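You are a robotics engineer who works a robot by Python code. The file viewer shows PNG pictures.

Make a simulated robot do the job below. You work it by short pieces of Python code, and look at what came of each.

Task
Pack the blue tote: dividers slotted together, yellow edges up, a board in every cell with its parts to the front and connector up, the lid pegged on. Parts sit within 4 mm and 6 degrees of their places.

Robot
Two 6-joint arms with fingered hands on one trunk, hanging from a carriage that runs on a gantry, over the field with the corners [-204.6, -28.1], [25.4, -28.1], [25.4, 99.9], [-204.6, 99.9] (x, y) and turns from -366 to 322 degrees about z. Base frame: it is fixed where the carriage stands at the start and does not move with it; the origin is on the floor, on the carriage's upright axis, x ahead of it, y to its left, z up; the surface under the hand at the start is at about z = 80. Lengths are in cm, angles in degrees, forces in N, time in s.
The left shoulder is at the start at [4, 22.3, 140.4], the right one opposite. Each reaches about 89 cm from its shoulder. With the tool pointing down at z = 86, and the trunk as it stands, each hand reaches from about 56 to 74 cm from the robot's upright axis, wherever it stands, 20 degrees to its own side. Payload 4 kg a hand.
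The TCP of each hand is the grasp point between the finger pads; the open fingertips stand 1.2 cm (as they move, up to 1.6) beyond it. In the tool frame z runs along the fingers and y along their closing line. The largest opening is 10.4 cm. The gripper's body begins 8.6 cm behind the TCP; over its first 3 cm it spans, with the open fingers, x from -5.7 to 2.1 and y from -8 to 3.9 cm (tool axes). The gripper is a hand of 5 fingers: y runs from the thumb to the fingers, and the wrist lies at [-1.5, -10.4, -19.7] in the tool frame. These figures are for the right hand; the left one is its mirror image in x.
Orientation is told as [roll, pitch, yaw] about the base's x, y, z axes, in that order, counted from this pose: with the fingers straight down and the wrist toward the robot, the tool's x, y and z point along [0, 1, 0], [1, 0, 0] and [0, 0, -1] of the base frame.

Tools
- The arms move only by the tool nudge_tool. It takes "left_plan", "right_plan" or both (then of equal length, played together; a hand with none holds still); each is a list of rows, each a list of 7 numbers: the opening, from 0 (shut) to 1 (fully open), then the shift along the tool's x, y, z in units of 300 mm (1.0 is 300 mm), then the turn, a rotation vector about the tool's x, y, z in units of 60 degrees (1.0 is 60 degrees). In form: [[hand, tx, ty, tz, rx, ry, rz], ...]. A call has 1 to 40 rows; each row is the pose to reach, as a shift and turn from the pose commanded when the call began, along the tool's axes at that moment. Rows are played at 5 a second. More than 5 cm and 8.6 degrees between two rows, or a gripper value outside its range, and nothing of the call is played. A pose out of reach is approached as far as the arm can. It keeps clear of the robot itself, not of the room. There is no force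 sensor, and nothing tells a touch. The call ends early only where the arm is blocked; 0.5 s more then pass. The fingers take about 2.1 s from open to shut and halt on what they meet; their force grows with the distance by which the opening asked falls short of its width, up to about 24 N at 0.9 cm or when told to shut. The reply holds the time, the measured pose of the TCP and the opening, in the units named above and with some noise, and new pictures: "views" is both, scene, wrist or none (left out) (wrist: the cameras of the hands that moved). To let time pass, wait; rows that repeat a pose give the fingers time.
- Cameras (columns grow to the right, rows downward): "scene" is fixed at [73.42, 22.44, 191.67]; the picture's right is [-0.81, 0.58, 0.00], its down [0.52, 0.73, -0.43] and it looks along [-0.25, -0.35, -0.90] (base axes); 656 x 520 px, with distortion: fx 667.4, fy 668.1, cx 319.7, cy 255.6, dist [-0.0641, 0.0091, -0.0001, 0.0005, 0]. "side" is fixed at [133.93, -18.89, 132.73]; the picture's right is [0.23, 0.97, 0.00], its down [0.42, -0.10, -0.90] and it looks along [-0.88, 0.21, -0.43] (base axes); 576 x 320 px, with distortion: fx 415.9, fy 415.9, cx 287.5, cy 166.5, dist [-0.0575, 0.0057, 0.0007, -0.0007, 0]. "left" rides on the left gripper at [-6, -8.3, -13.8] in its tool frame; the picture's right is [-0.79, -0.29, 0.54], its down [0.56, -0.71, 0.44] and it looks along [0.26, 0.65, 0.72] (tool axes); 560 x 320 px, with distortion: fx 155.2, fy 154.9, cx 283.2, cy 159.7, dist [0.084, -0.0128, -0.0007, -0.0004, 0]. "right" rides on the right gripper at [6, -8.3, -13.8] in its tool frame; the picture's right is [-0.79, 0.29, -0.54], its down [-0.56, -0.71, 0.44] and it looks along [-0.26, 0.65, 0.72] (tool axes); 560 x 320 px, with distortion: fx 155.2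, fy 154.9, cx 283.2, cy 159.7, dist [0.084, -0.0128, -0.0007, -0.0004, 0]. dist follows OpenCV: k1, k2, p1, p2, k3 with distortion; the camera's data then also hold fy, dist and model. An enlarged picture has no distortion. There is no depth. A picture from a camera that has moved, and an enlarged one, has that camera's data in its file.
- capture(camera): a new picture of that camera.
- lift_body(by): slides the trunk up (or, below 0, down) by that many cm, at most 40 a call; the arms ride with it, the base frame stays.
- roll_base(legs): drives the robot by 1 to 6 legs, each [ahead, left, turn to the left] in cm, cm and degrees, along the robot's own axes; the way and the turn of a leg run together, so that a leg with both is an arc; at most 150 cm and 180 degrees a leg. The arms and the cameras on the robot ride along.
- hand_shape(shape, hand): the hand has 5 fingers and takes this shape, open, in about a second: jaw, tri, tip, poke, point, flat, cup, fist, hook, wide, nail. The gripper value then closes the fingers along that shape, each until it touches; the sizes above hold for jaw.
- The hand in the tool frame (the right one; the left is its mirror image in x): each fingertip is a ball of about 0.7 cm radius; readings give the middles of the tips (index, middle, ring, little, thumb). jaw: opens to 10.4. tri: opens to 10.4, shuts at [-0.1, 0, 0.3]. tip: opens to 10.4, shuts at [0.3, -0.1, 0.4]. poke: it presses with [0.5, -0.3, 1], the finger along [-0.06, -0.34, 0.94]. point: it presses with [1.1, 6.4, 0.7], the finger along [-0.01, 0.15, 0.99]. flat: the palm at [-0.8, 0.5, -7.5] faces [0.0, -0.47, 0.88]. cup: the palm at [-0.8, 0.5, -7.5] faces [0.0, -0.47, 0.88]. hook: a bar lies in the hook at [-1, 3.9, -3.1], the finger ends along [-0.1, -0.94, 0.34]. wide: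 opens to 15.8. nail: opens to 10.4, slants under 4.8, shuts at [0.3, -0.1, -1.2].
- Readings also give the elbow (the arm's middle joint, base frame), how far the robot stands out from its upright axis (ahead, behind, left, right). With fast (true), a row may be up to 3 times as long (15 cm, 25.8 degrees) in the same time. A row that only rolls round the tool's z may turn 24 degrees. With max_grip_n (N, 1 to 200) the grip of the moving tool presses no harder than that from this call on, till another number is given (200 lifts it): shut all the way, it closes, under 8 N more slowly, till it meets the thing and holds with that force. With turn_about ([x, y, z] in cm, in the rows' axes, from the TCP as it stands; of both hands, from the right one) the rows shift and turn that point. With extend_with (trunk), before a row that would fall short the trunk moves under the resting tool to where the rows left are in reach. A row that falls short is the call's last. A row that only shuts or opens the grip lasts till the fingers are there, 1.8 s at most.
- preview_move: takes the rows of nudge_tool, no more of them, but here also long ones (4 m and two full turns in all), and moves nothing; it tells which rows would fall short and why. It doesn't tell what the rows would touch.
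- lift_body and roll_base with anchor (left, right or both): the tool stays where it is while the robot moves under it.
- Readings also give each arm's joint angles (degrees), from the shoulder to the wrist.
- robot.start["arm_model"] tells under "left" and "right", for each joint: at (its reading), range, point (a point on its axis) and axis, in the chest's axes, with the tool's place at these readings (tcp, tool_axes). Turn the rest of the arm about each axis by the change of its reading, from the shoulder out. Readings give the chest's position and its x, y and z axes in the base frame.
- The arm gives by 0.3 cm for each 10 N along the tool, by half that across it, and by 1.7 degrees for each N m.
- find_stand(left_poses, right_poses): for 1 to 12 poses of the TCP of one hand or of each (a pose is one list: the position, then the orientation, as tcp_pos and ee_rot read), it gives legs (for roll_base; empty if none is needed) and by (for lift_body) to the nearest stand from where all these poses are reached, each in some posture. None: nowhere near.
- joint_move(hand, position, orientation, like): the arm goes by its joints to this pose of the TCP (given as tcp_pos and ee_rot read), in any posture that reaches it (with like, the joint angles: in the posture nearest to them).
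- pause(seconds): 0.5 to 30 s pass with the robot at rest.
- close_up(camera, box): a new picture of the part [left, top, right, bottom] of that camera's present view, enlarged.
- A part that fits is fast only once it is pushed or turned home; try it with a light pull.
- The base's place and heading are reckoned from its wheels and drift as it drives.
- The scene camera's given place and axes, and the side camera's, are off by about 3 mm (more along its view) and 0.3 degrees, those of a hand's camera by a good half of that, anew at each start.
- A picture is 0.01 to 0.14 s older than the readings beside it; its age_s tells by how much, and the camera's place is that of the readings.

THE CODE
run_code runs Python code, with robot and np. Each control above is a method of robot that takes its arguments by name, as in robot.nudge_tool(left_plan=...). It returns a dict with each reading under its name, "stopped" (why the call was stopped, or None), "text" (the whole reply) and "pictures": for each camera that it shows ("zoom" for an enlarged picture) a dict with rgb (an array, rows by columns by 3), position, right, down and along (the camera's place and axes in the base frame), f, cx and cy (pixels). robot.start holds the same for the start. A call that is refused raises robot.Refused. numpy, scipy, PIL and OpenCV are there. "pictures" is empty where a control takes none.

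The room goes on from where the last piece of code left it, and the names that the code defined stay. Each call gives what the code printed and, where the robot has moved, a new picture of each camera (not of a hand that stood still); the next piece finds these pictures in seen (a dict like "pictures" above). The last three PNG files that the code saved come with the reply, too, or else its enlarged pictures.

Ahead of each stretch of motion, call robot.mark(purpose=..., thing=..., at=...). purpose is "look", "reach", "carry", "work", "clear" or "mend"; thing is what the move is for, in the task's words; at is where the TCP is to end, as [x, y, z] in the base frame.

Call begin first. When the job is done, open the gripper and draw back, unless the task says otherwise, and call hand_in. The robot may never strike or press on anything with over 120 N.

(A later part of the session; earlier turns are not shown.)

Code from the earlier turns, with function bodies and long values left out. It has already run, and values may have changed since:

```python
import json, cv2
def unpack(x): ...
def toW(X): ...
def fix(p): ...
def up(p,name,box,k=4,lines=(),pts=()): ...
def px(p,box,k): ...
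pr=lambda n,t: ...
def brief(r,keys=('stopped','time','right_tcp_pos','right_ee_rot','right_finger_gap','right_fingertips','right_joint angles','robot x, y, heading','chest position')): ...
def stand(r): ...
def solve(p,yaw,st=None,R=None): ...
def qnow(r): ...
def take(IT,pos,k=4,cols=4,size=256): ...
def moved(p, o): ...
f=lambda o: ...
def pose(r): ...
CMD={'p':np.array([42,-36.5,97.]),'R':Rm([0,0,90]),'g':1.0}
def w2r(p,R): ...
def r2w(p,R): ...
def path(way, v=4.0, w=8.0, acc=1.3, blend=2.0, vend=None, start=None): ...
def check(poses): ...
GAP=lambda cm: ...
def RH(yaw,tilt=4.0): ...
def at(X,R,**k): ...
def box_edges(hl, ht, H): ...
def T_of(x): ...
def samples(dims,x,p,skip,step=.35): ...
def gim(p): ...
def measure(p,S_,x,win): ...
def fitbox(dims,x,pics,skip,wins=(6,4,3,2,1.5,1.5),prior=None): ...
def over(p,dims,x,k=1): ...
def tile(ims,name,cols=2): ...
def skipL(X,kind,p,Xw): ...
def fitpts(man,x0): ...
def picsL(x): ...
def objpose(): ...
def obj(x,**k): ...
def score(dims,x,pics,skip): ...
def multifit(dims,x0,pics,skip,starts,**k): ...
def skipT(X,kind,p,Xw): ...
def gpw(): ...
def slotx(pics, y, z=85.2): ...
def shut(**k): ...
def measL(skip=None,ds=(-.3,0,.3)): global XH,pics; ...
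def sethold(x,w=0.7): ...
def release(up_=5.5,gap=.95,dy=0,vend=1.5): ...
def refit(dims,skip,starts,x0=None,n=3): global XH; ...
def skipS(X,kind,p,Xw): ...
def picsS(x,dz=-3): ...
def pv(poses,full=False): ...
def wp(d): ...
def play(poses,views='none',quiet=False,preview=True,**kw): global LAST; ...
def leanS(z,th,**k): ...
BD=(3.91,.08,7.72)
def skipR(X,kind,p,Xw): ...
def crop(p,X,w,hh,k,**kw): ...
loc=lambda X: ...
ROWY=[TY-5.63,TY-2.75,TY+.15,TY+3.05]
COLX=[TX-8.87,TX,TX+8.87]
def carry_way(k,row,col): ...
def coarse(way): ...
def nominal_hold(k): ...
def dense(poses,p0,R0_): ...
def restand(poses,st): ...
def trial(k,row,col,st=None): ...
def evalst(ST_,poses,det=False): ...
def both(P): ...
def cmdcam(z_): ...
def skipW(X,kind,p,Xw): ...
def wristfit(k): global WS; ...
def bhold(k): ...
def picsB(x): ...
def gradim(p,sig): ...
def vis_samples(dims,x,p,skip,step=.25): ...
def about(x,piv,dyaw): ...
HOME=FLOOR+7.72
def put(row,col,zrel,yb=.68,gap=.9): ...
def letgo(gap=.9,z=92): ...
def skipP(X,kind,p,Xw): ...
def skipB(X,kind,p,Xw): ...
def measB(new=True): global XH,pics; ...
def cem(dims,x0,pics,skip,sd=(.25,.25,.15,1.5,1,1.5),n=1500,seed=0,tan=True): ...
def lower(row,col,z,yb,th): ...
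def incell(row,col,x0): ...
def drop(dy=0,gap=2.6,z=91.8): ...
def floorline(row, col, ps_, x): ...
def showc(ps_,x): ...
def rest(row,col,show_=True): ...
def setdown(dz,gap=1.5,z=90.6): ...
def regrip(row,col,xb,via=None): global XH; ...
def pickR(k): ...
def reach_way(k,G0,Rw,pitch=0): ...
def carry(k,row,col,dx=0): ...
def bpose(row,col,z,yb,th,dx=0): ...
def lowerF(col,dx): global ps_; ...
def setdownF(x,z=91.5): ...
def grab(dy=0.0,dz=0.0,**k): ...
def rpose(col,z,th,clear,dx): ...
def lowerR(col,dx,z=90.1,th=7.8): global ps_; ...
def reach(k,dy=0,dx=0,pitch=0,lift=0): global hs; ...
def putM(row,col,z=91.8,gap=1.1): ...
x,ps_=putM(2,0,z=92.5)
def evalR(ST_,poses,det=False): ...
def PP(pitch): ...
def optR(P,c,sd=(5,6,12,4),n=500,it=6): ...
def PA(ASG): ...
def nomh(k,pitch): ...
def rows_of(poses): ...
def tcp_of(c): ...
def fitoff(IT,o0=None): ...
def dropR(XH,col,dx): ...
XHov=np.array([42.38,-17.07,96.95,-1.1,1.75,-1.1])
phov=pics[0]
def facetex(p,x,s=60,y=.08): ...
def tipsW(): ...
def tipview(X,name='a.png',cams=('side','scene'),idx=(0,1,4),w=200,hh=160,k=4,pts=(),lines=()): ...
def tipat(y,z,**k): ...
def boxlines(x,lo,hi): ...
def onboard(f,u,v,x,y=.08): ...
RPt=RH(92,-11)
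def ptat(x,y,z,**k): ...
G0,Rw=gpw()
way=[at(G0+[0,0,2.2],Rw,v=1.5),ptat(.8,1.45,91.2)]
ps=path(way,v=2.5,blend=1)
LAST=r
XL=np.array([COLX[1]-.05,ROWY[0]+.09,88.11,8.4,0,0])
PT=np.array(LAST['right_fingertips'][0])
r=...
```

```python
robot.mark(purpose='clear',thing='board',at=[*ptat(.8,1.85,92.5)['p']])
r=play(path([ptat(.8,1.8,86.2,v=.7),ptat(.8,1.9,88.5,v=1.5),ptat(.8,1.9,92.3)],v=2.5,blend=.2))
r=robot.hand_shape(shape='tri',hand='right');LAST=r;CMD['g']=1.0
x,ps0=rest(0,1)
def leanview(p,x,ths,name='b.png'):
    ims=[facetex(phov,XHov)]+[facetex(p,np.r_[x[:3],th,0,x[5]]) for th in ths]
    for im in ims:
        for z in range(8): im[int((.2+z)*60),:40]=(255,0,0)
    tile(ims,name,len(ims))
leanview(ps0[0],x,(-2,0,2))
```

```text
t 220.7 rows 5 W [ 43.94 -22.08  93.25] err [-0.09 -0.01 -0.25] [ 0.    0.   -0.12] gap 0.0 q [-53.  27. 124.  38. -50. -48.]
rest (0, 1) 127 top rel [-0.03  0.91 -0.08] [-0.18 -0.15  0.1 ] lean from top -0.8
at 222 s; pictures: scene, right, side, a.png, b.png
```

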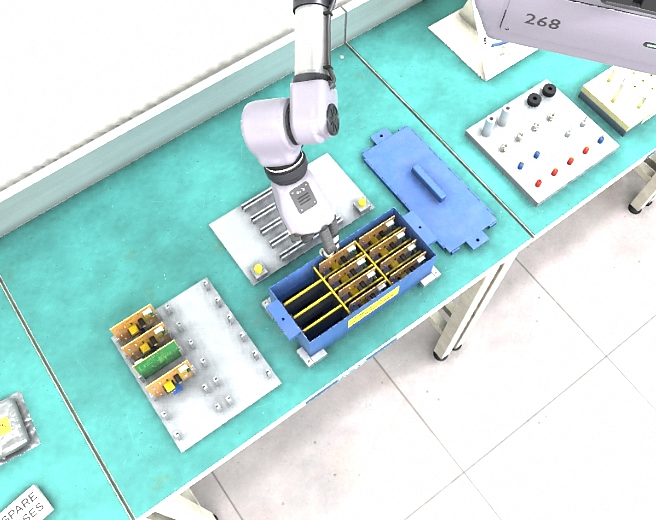

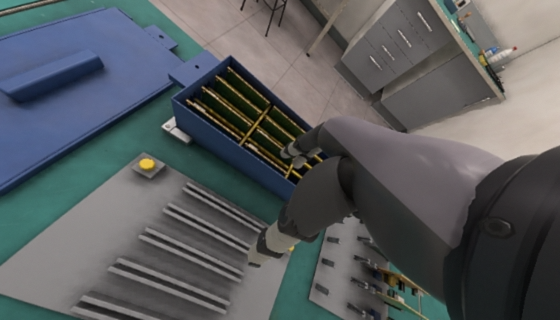

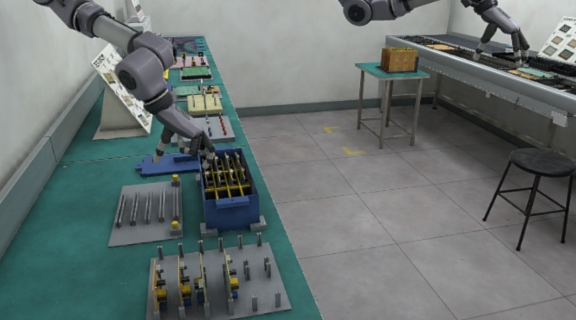

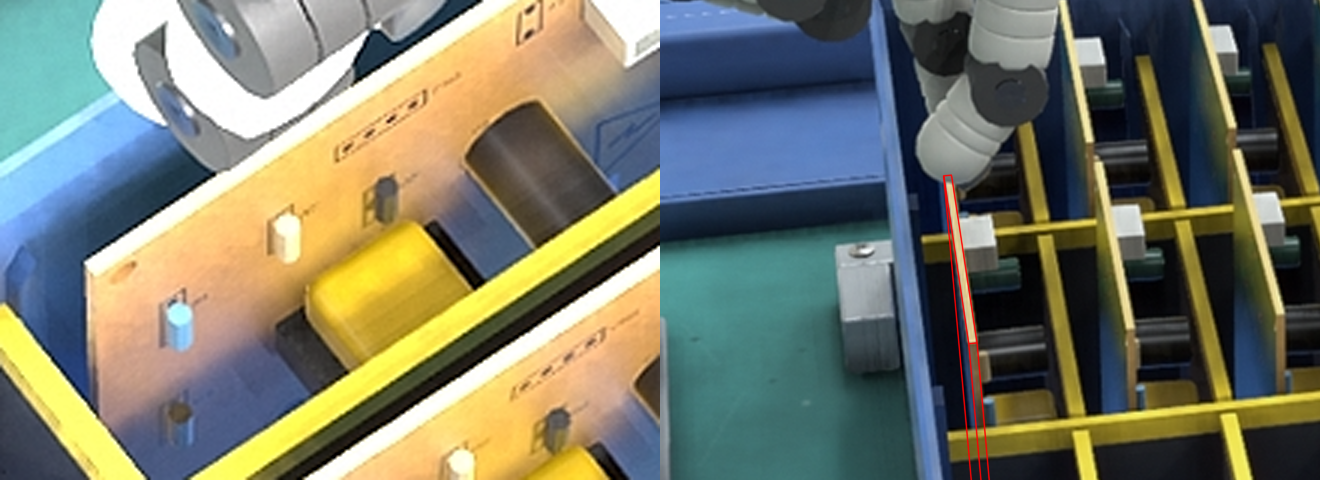

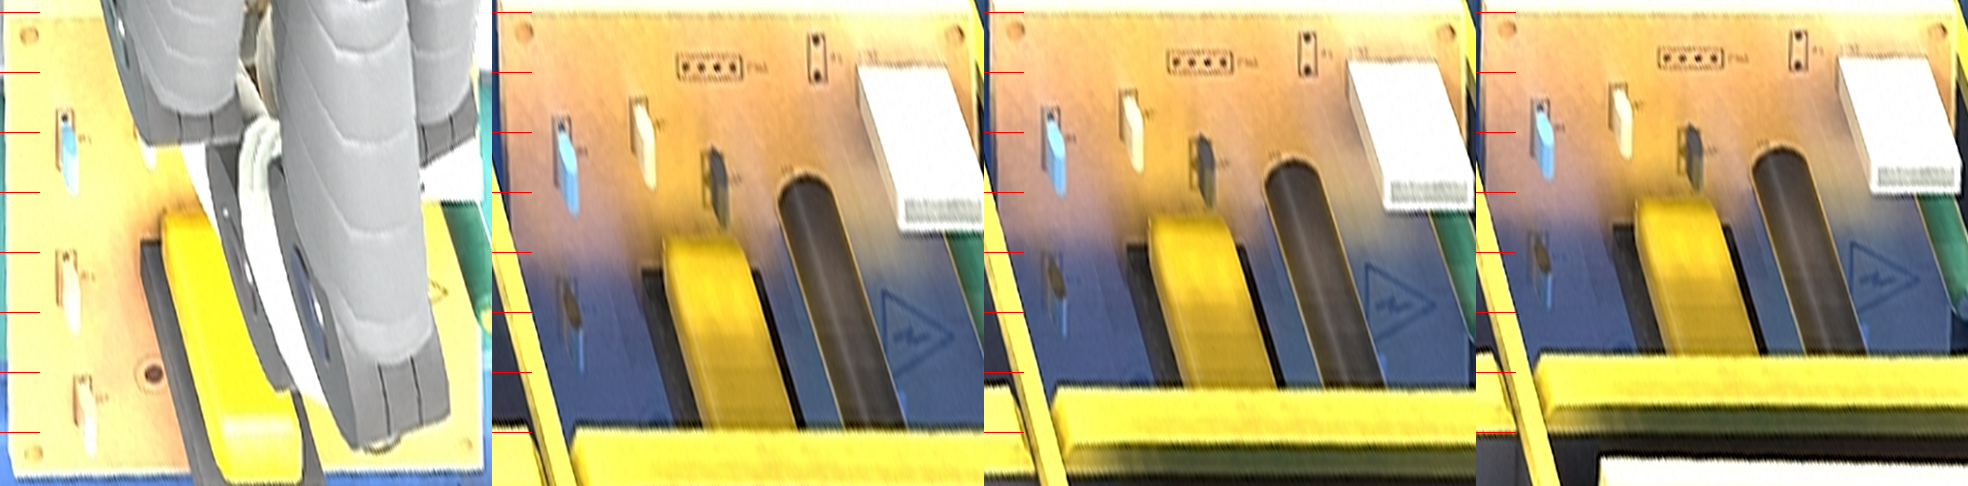

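```python
reach('n3',dy=.1,dx=-.15)
RES={}
ims=[]
for col in(0,1):
    for row in range(4):
        x,ps0=rest(row,col,False);RES[row,col]=x
        im=facetex(ps0[0],np.r_[x[:3],0,0,x[5]])[:400]
        for z in range(7): im[int((.2+z)*60),:40]=(255,0,0)
        cv2.putText(im,'ABC'[col]+str(row),(200,40),0,1,(255,0,0),2);ims.append(im)
tile(ims,'b.png',4)
```

```text
13 (14.2, 0, [-52.0, 29.0, 124.0, 40.0, -50.0, -48.0])
t 224.8 rows 13 W [ 76.61 -15.53  88.07] err [-0.09 -0.06 -0.12] [-0.09 -0.11 -0.33] gap 0.93 q [ 15.  33.  47.  81. -69. -99.]
px per cm 100.97912073664052
rest (0, 0) 143 top rel [ 0.2   0.99 -0.07] [-1.62  0.08 -0.08] lean from top 0.5
rest (1, 0) 142 top rel [ 0.13  1.05 -0.04] [-1.22 -0.07 -0.33] lean from top 1.6
rest (2, 0) 143 top rel [ 0.06  1.13 -0.07] [-3.58 -0.01  0.03] lean from top 3.1
rest (3, 0) 138 top rel [ 0.21  1.01 -0.05] [-2.02 -0.07 -0.13] lean from top 1.0
rest (0, 1) 136 top rel [-0.02  0.92 -0.04] [-0.08 -0.08 -0.03] lean from top -0.6
rest (1, 1) 141 top rel [ 0.1   1.09 -0.04] [-2.02 -0.05 -0.47] lean from top 2.4
rest (2, 1) 143 top rel [ 0.13  1.11 -0.02] [-3.21 -0.03 -0.15] lean from top 2.6
rest (3, 1) 143 top rel [ 0.08  1.13 -0.07] [-4.46 -0.02 -0.11] lean from top 3.0
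at 225 s; pictures: scene, right, side, a.png, b.png
```

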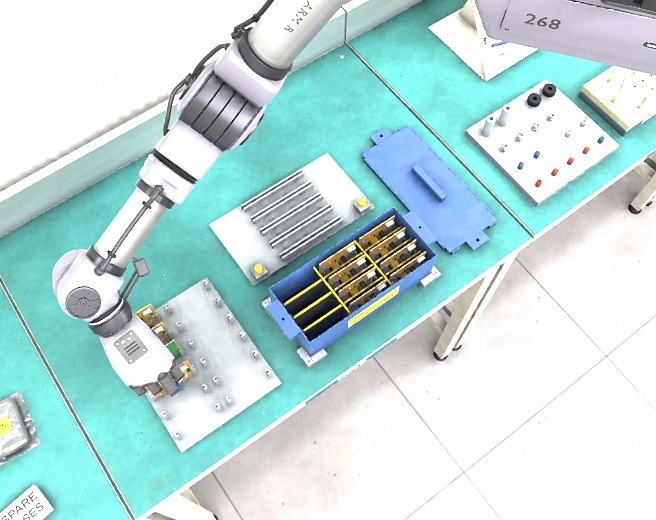

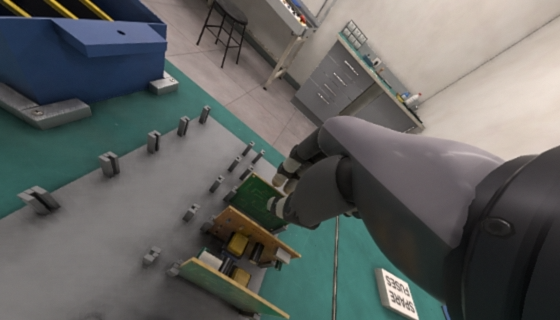

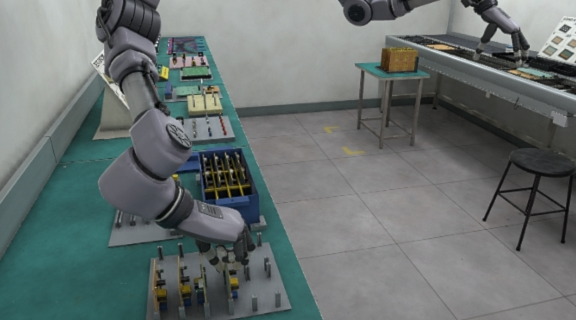

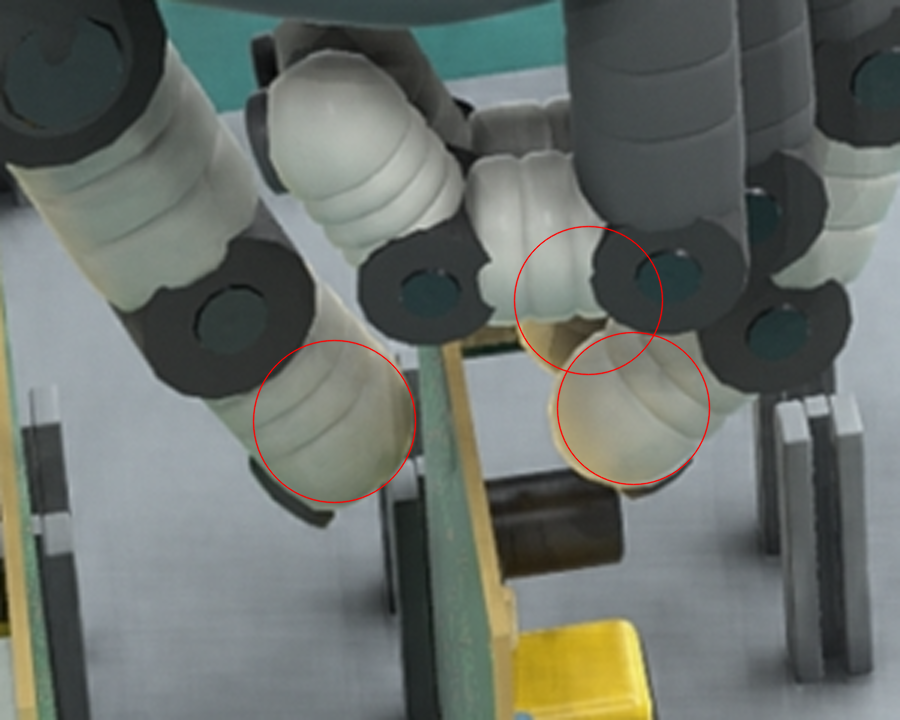

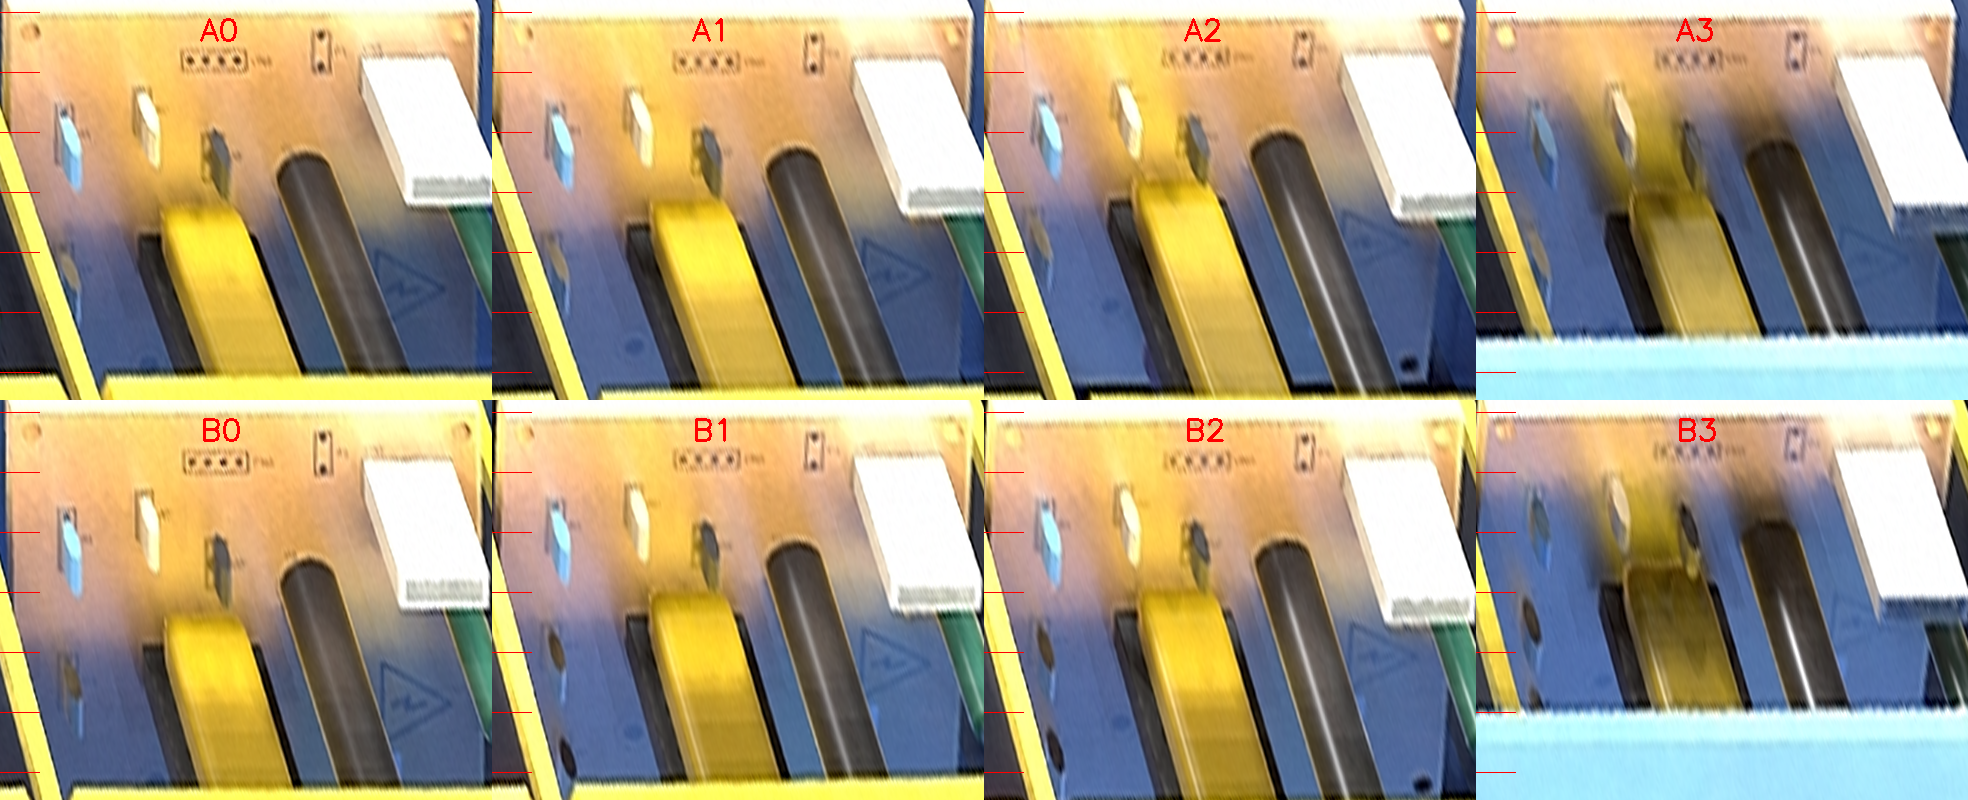

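```python
grab(dy=-.1,max_grip_n=12)
carry('n3',3,2,-.16)
```

```text
t 226.0 rows 2 W [ 76.62 -15.6   88.14] err [-0.08 -0.03 -0.05] [-0.09 -0.11 -0.33] gap 0.01 q [ 15.  33.  47.  81. -69. -99.]
[[0.68, 0.67, 0.49], [-0.94, 0.62, 0.34], [-2.6, -0.72, -5.78], [-4.22, -1.05, -6.49], [-0.04, -0.47, 0.3]]
12 (21.2, 11, [-34.0, 24.0, 123.0, 54.0, -59.0, -56.0])
t 228.9 rows 12 W [50.6  -8.73 96.87] err [ 0.06 -0.26  0.09] [-0.19 -0.12 -0.33] gap 0.01 q [-34.  24. 123.  54. -58. -56.]
[[0.57, 0.56, 0.41], [-0.99, 0.54, 0.41], [-2.66, -0.39, -6.6], [-4.29, -0.67, -7.12], [-0.03, -0.62, 0.28]]
208 [50.86 -8.62 96.9  -1.01 -0.19  1.42] [ 0.17 -0.14 -0.05 -1.01 -0.19  1.42]
206 [50.86 -8.62 96.9  -1.04 -0.21  1.39] [ 0.17 -0.14 -0.05 -1.04 -0.21  1.39]
206 [50.85 -8.63 96.9  -0.94 -0.24  1.4 ] [ 0.16 -0.14 -0.05 -0.94 -0.24  1.4 ]
at 229 s; pictures: scene, right, side, a.png
```

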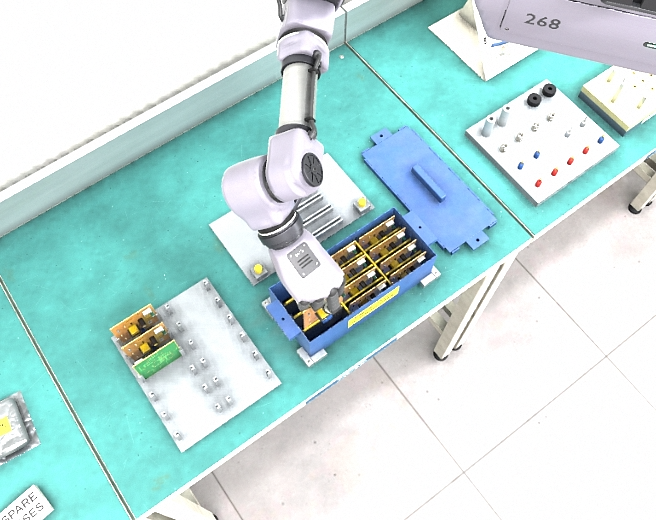

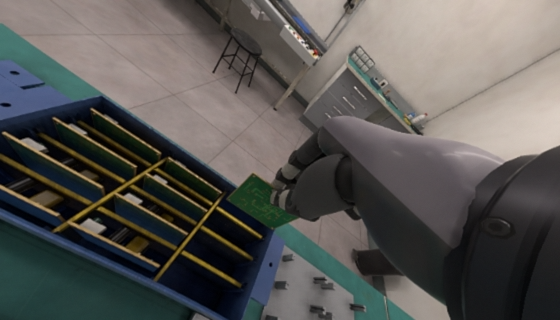

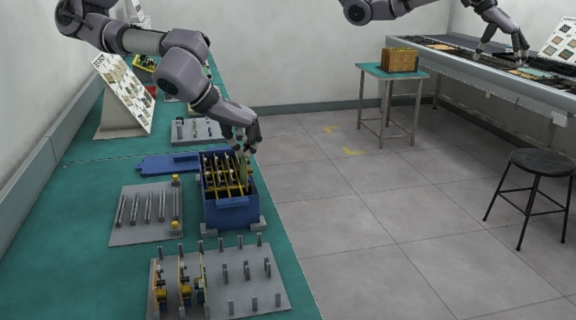

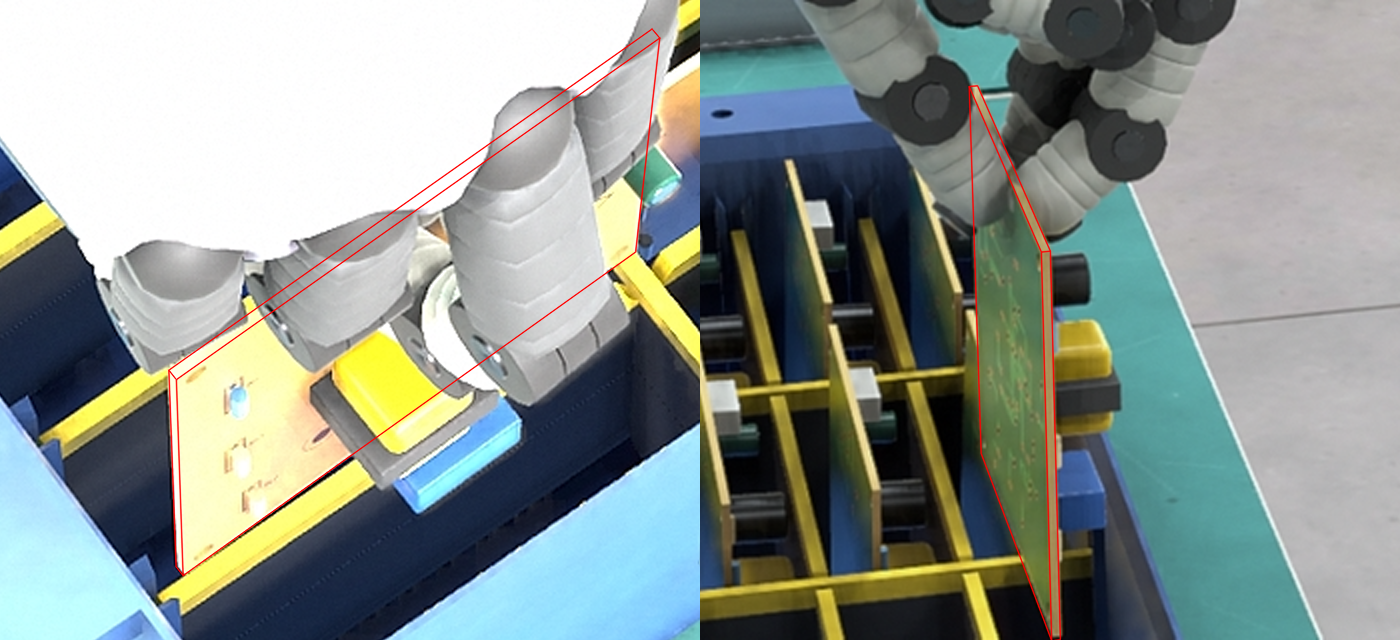

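```python
XH=lowerF(2,-.16);print(XH,XH[0]-COLX[2])
```

```text
t 231.1 rows 8 W [50.34 -9.25 88.34] err [-0.07 -0.08 -0.05] [-0.48 -0.25 -0.12] gap 0.01 q [-30.  22. 103.  71. -49. -79.]
held [-0.07 -0.03 -0.07  1.25 -0.06  0.45] yb 0.8420239718438349
[50.62 -9.18 88.38  7.15 -0.06  0.45] -0.23267765279515373
at 231 s; pictures: scene, right, side, a.png
```

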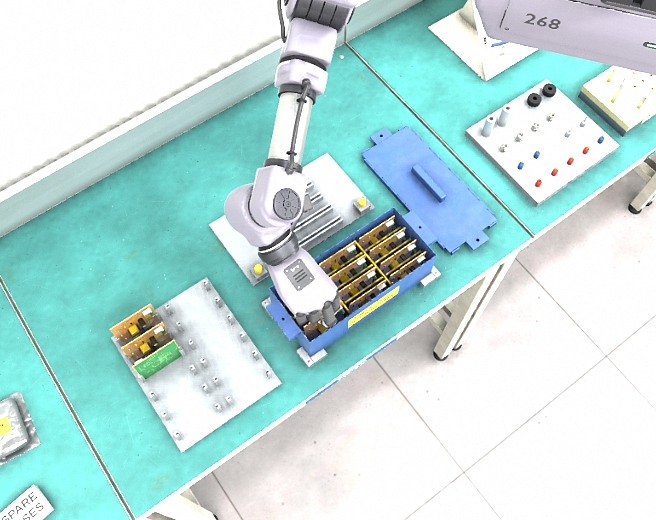

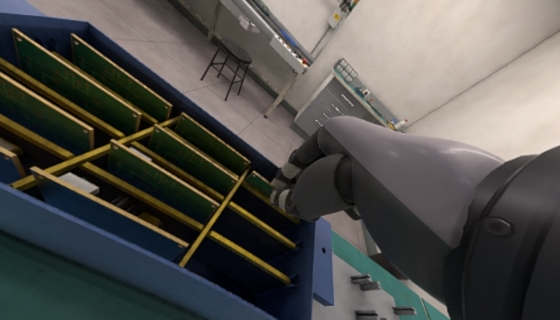

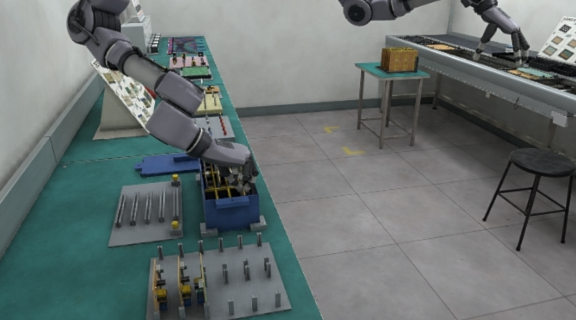

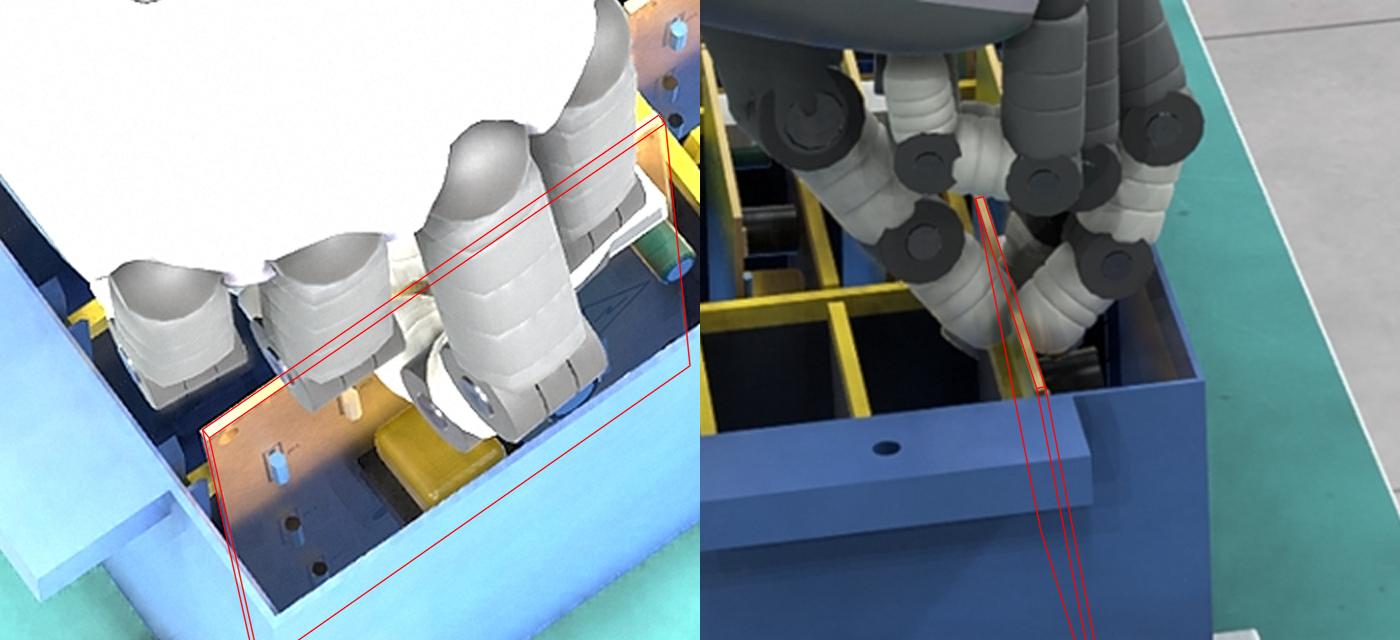

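```python
leanview(ps_[0],XH,(5,6,7),'a.png')
```

```text
at 231 s; pictures: a.png
```

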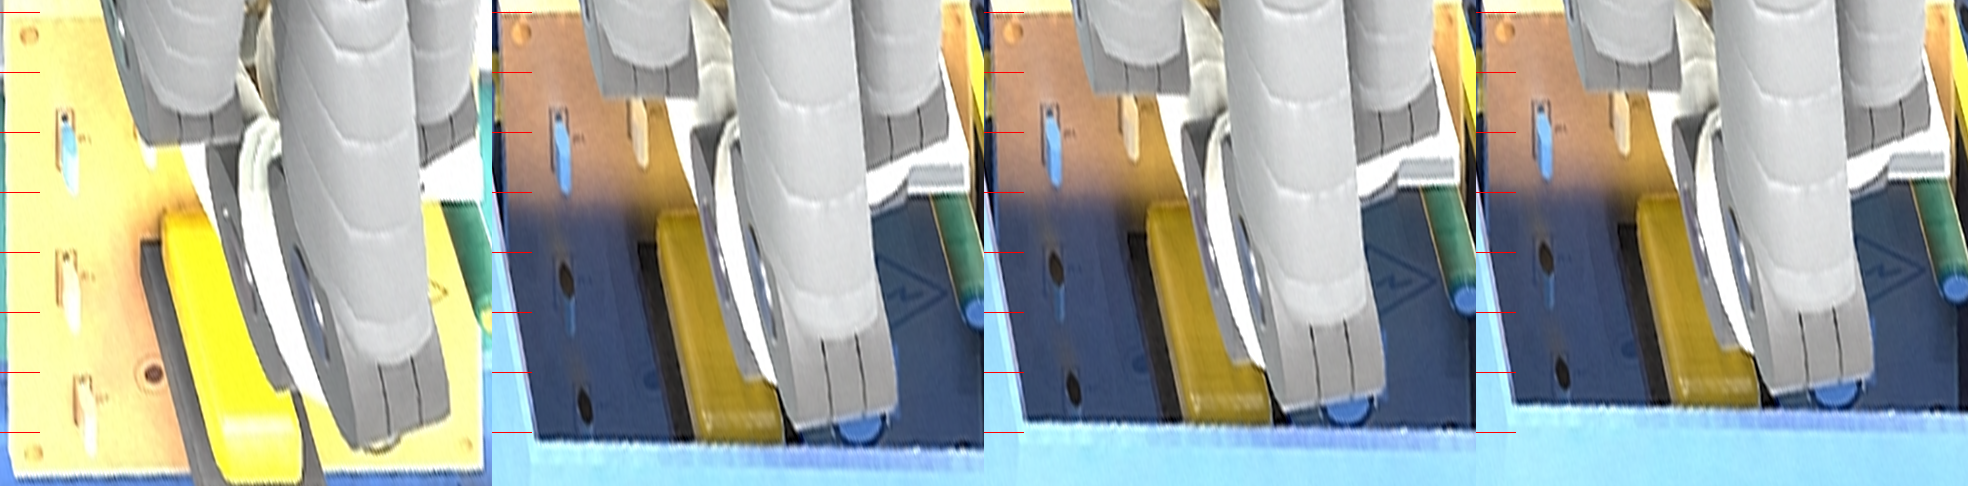

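```python
x=XH.copy();x[1]-=.07;setdownF(x,z=92.3);x,ps0=rest(3,2);leanview(ps0[0],x,(-4,-2,0))
```

```text
t 231.8 rows 1 W [50.49 -9.09 87.9 ] err [ 0.08 -0.   -0.1 ] [-0.48 -0.25 -0.12] gap 0.01 q [-30.  21. 102.  71. -49. -79.]
t 234.1 rows 5 W [50.38 -8.64 92.44] err [-0.03 -0.05 -0.21] [-0.21  0.16 -0.13] gap 0.64 q [-34.  24. 112.  68. -49. -70.]
rest (3, 2) 100 top rel [-0.18  0.98 -0.01] [-2.94 -0.05  0.15] lean from top 0.4
at 234 s; pictures: scene, right, side, a.png, b.png
```

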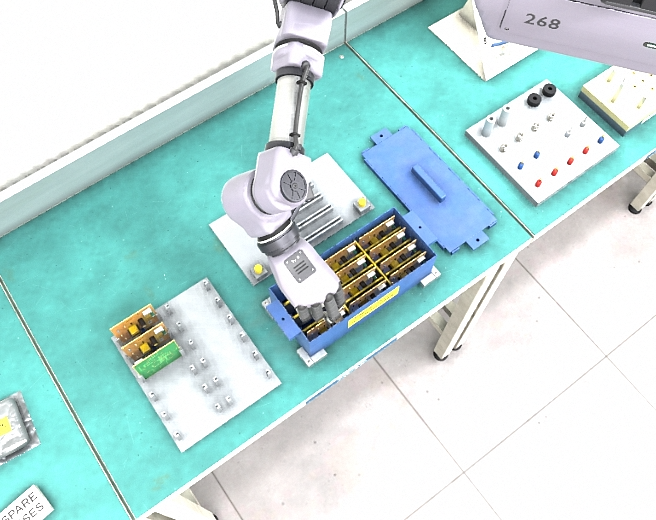

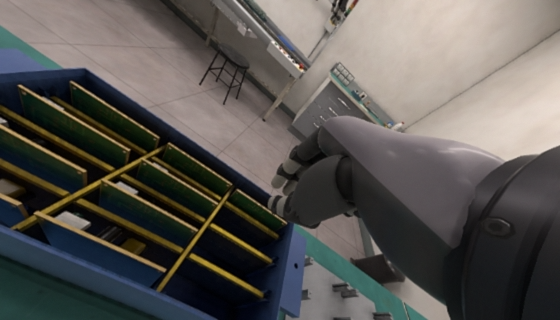

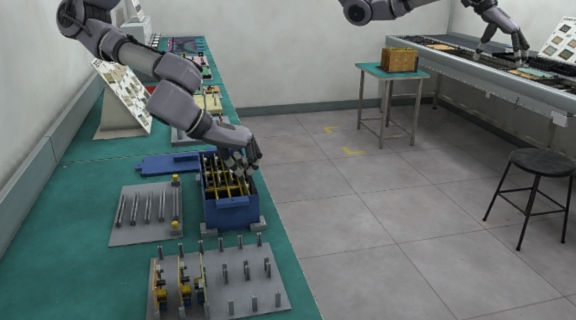

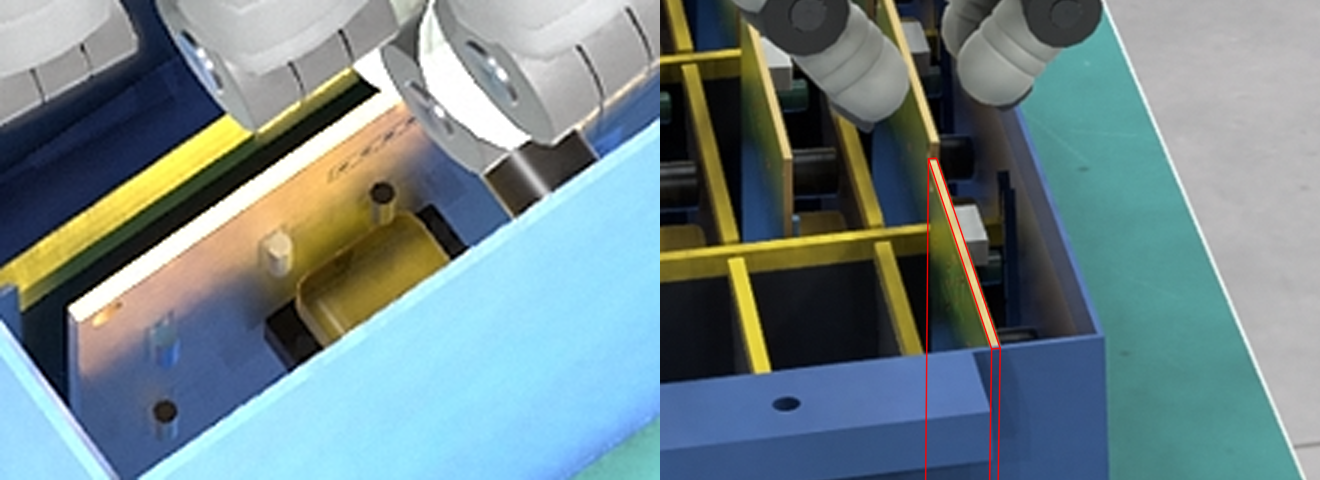

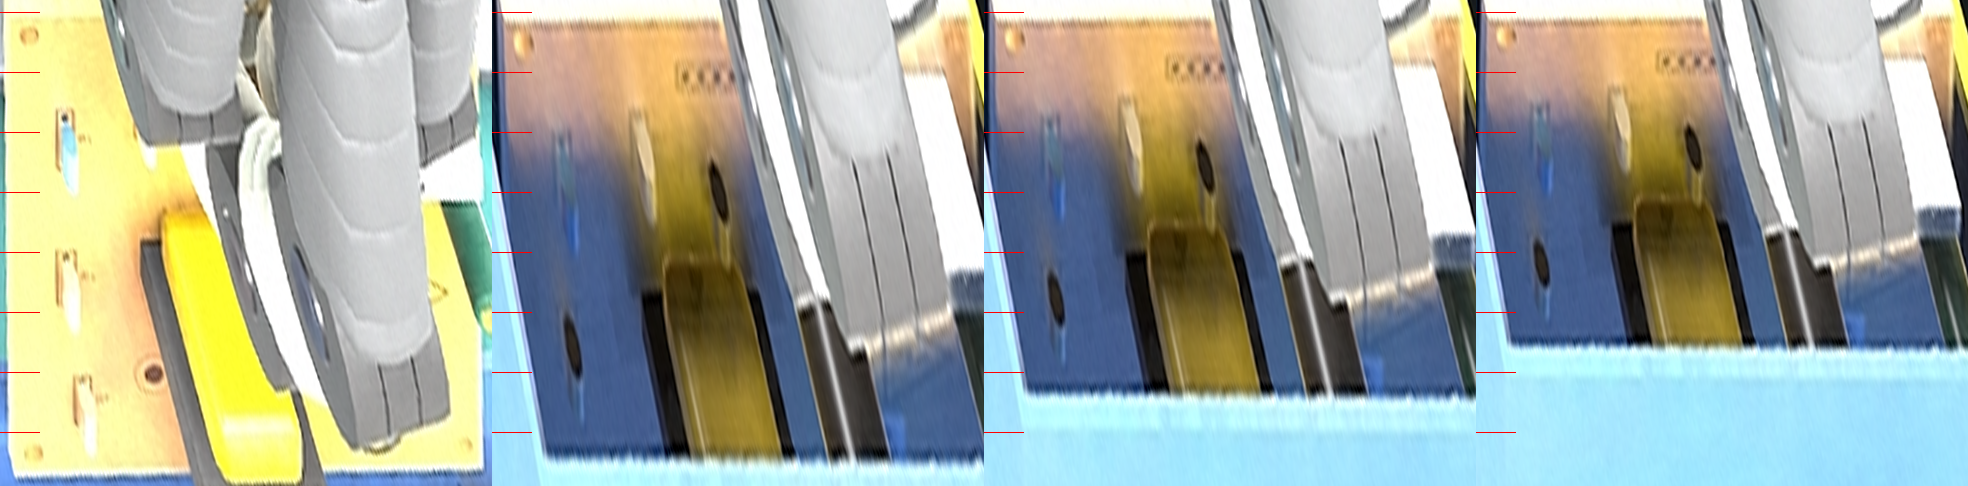

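```python
reach('n2',dy=.1,dx=-.1)
```

```text
28 (22.8, 23, [10.0, 10.0, 63.0, -29.0, -92.0, 117.0])
t 240.2 rows 28 W [ 76.89 -19.64  88.16] err [ 0.15  0.03 -0.03] [-0.1  -0.01 -0.12] gap 0.98 q [ 19.  10.  42. -28. -84. 126.]
px per cm 102.35848327678447
at 240 s; pictures: scene, right, side, a.png
```

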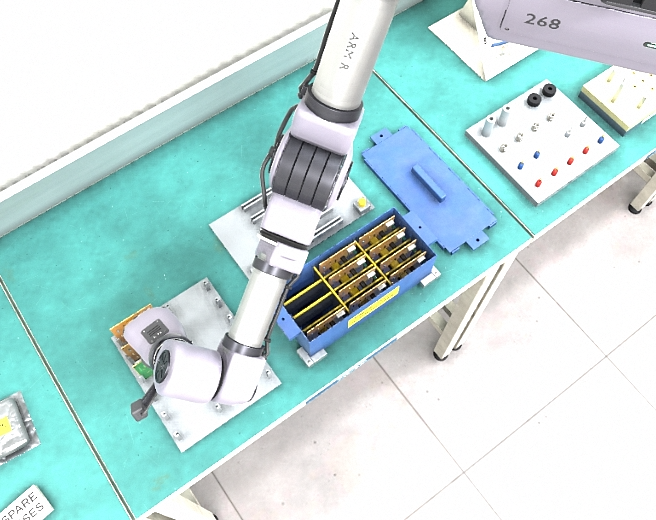

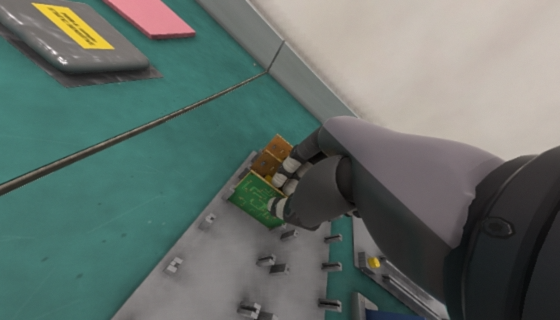

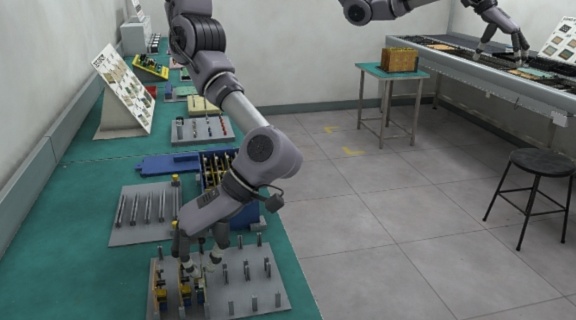

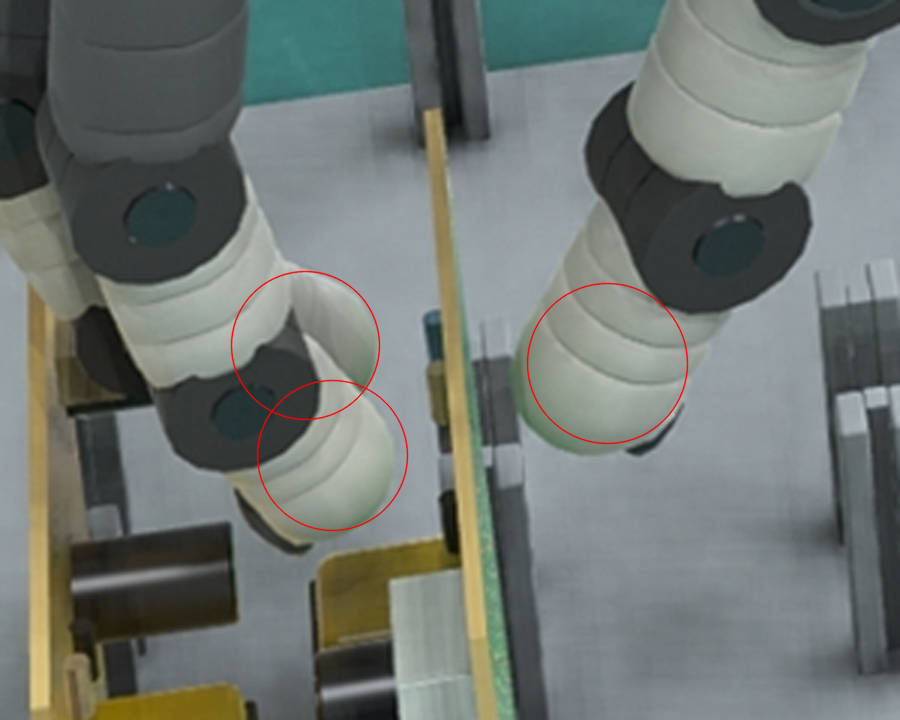

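```python
grab(dy=.06,dz=.08,max_grip_n=12)
carry('n2',2,2,-.05)
```

```text
t 241.3 rows 2 W [ 76.74 -19.78  88.11] err [-0.   -0.17 -0.16] [-0.19 -0.12 -0.21] gap 0.01 q [ 19.  10.  43. -28. -84. 126.]
[[0.58, 0.5, 0.43], [-1.03, 0.47, 0.26], [-2.6, -0.71, -5.8], [-4.23, -0.96, -6.3], [-0.02, -0.78, 0.13]]
29 (15.1, 4, [9.0, 12.0, 73.0, -27.0, -100.0, 113.0])
t 247.6 rows 29 W [ 50.85 -11.42  96.7 ] err [-0.05 -0.05 -0.16] [ 0.03 -0.3   0.06] gap 0.01 q [-38.  32. 123.  60. -51. -56.]
[[0.58, 0.5, 0.43], [-0.99, 0.51, 0.35], [-2.66, -0.55, -6.46], [-4.27, -0.65, -7.0], [-0.05, -0.61, 0.24]]
205 [ 50.76 -11.48  96.77  -2.11   1.02   2.91] [-0.05 -0.1  -0.18 -2.11  1.02  2.91]
205 [ 50.76 -11.49  96.77  -2.06   1.08   2.94] [-0.04 -0.1  -0.18 -2.06  1.08  2.94]
202 [ 50.76 -11.48  96.77  -2.14   1.06   2.9 ] [-0.04 -0.09 -0.18 -2.14  1.06  2.9 ]
at 248 s; pictures: scene, right, side, a.png
```

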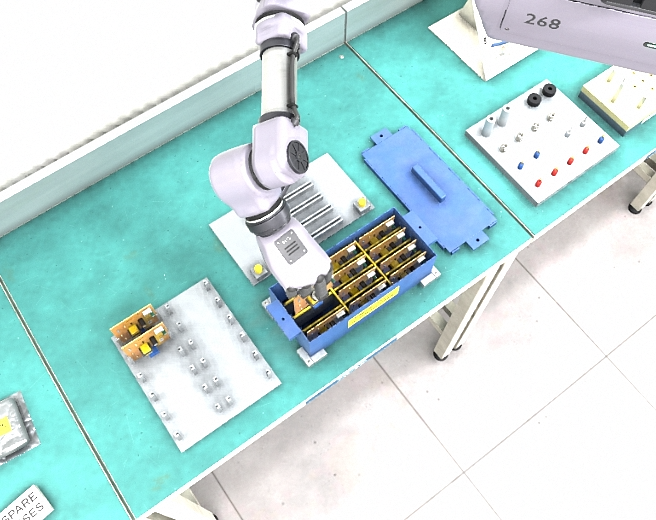

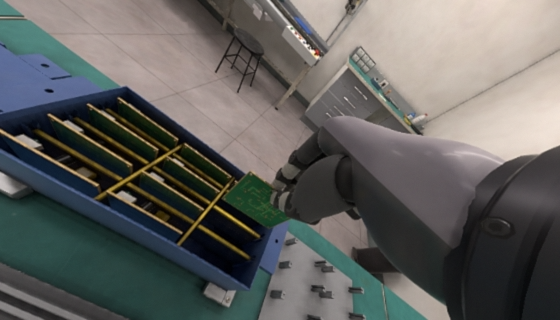

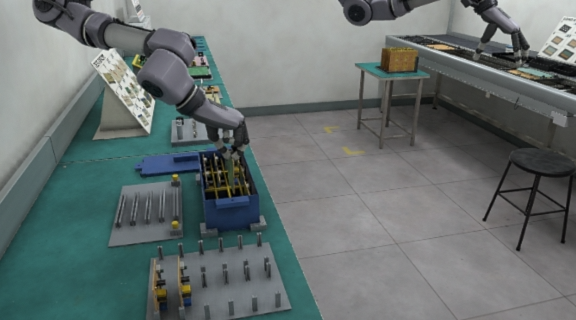

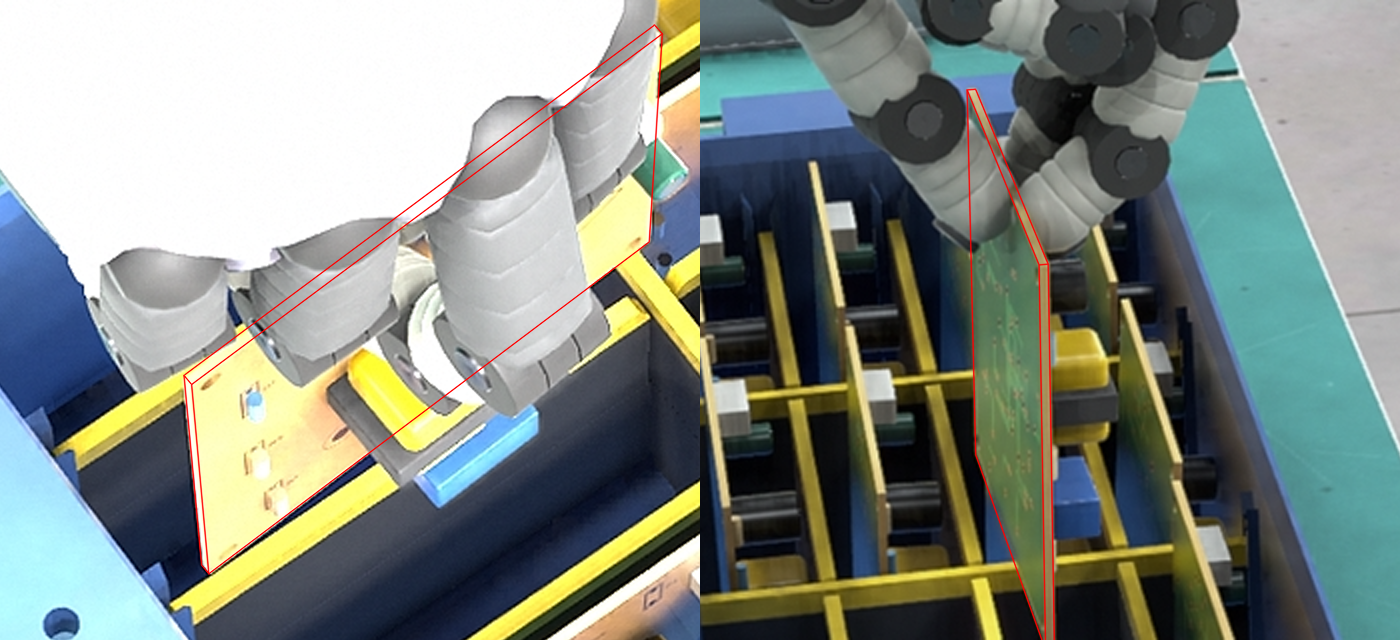

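```python
def putM2(row,col,dx=0,z=92.5,gap=.9,th=2.0):
    global ps_
    sethold(XH)
    ps=path([obj(bpose(row,col,96.2,.48,0,dx),v=.8),obj(bpose(row,col,90.2,.5,0,dx)),obj(bpose(row,col,HOME+.35,.7,th,dx),v=.6)],v=1.6,w=4,blend=.2);r=play(ps)
    x,ps_=incell(row,col,objpose());x[3]=(x[3]+2*th)/3;yb=(T_of(x)[1]@[0,-.08,-7.72]+x[:3])[1]-ROWY[row];print(x,yb)
    tile([over(p,BD,x,2)[c0:c1,250:950] for p,(c0,c1) in zip(ps_,[(200,840),(0,640)])],'b.png',2)
    dz=float(np.clip(x[2]-HOME,.15,.6))+.17;dy=float(np.clip(.72-yb,-.15,.2))
    G0,Rw=gpw();r=play(path([at(G0+[0,dy,-.1],Rw),at(G0+[0,dy,-dz],Rw)],v=.3,blend=0))
    letgo(gap,z);return rest(row,col)
x,ps0=putM2(2,2,dx=-.08);leanview(ps0[0],x,(-4,-2,0),'c.png')
```

```text
t 249.8 rows 9 W [ 50.92 -11.65  88.35] err [ 0.04 -0.2  -0.17] [-0.31 -0.2  -0.3 ] gap 0.01 q [-33.  24. 104.  69. -46. -76.]
held [ 0.02 -0.16 -0.07  0.89 -0.29  0.28] yb 0.6637314815358089
[ 50.79 -11.68  88.46   2.3   -0.29   0.28] 0.5834040637076807
t 250.5 rows 2 W [ 51.07 -11.32  87.96] err [ 0.19 -0.   -0.11] [-0.3  -0.3  -0.22] gap 0.01 q [-32.  24. 104.  69. -46. -77.]
t 252.6 rows 4 W [ 50.74 -11.37  92.65] err [-0.14 -0.05 -0.2 ] [-0.31 -0.1  -0.18] gap 0.77 q [-37.  28. 114.  66. -46. -67.]
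rest (2, 2) 93 top rel [-0.    0.95 -0.02] [-2.67 -0.12  1.75] lean from top -0.0
at 253 s; pictures: scene, right, side, b.png, a.png, c.png
```

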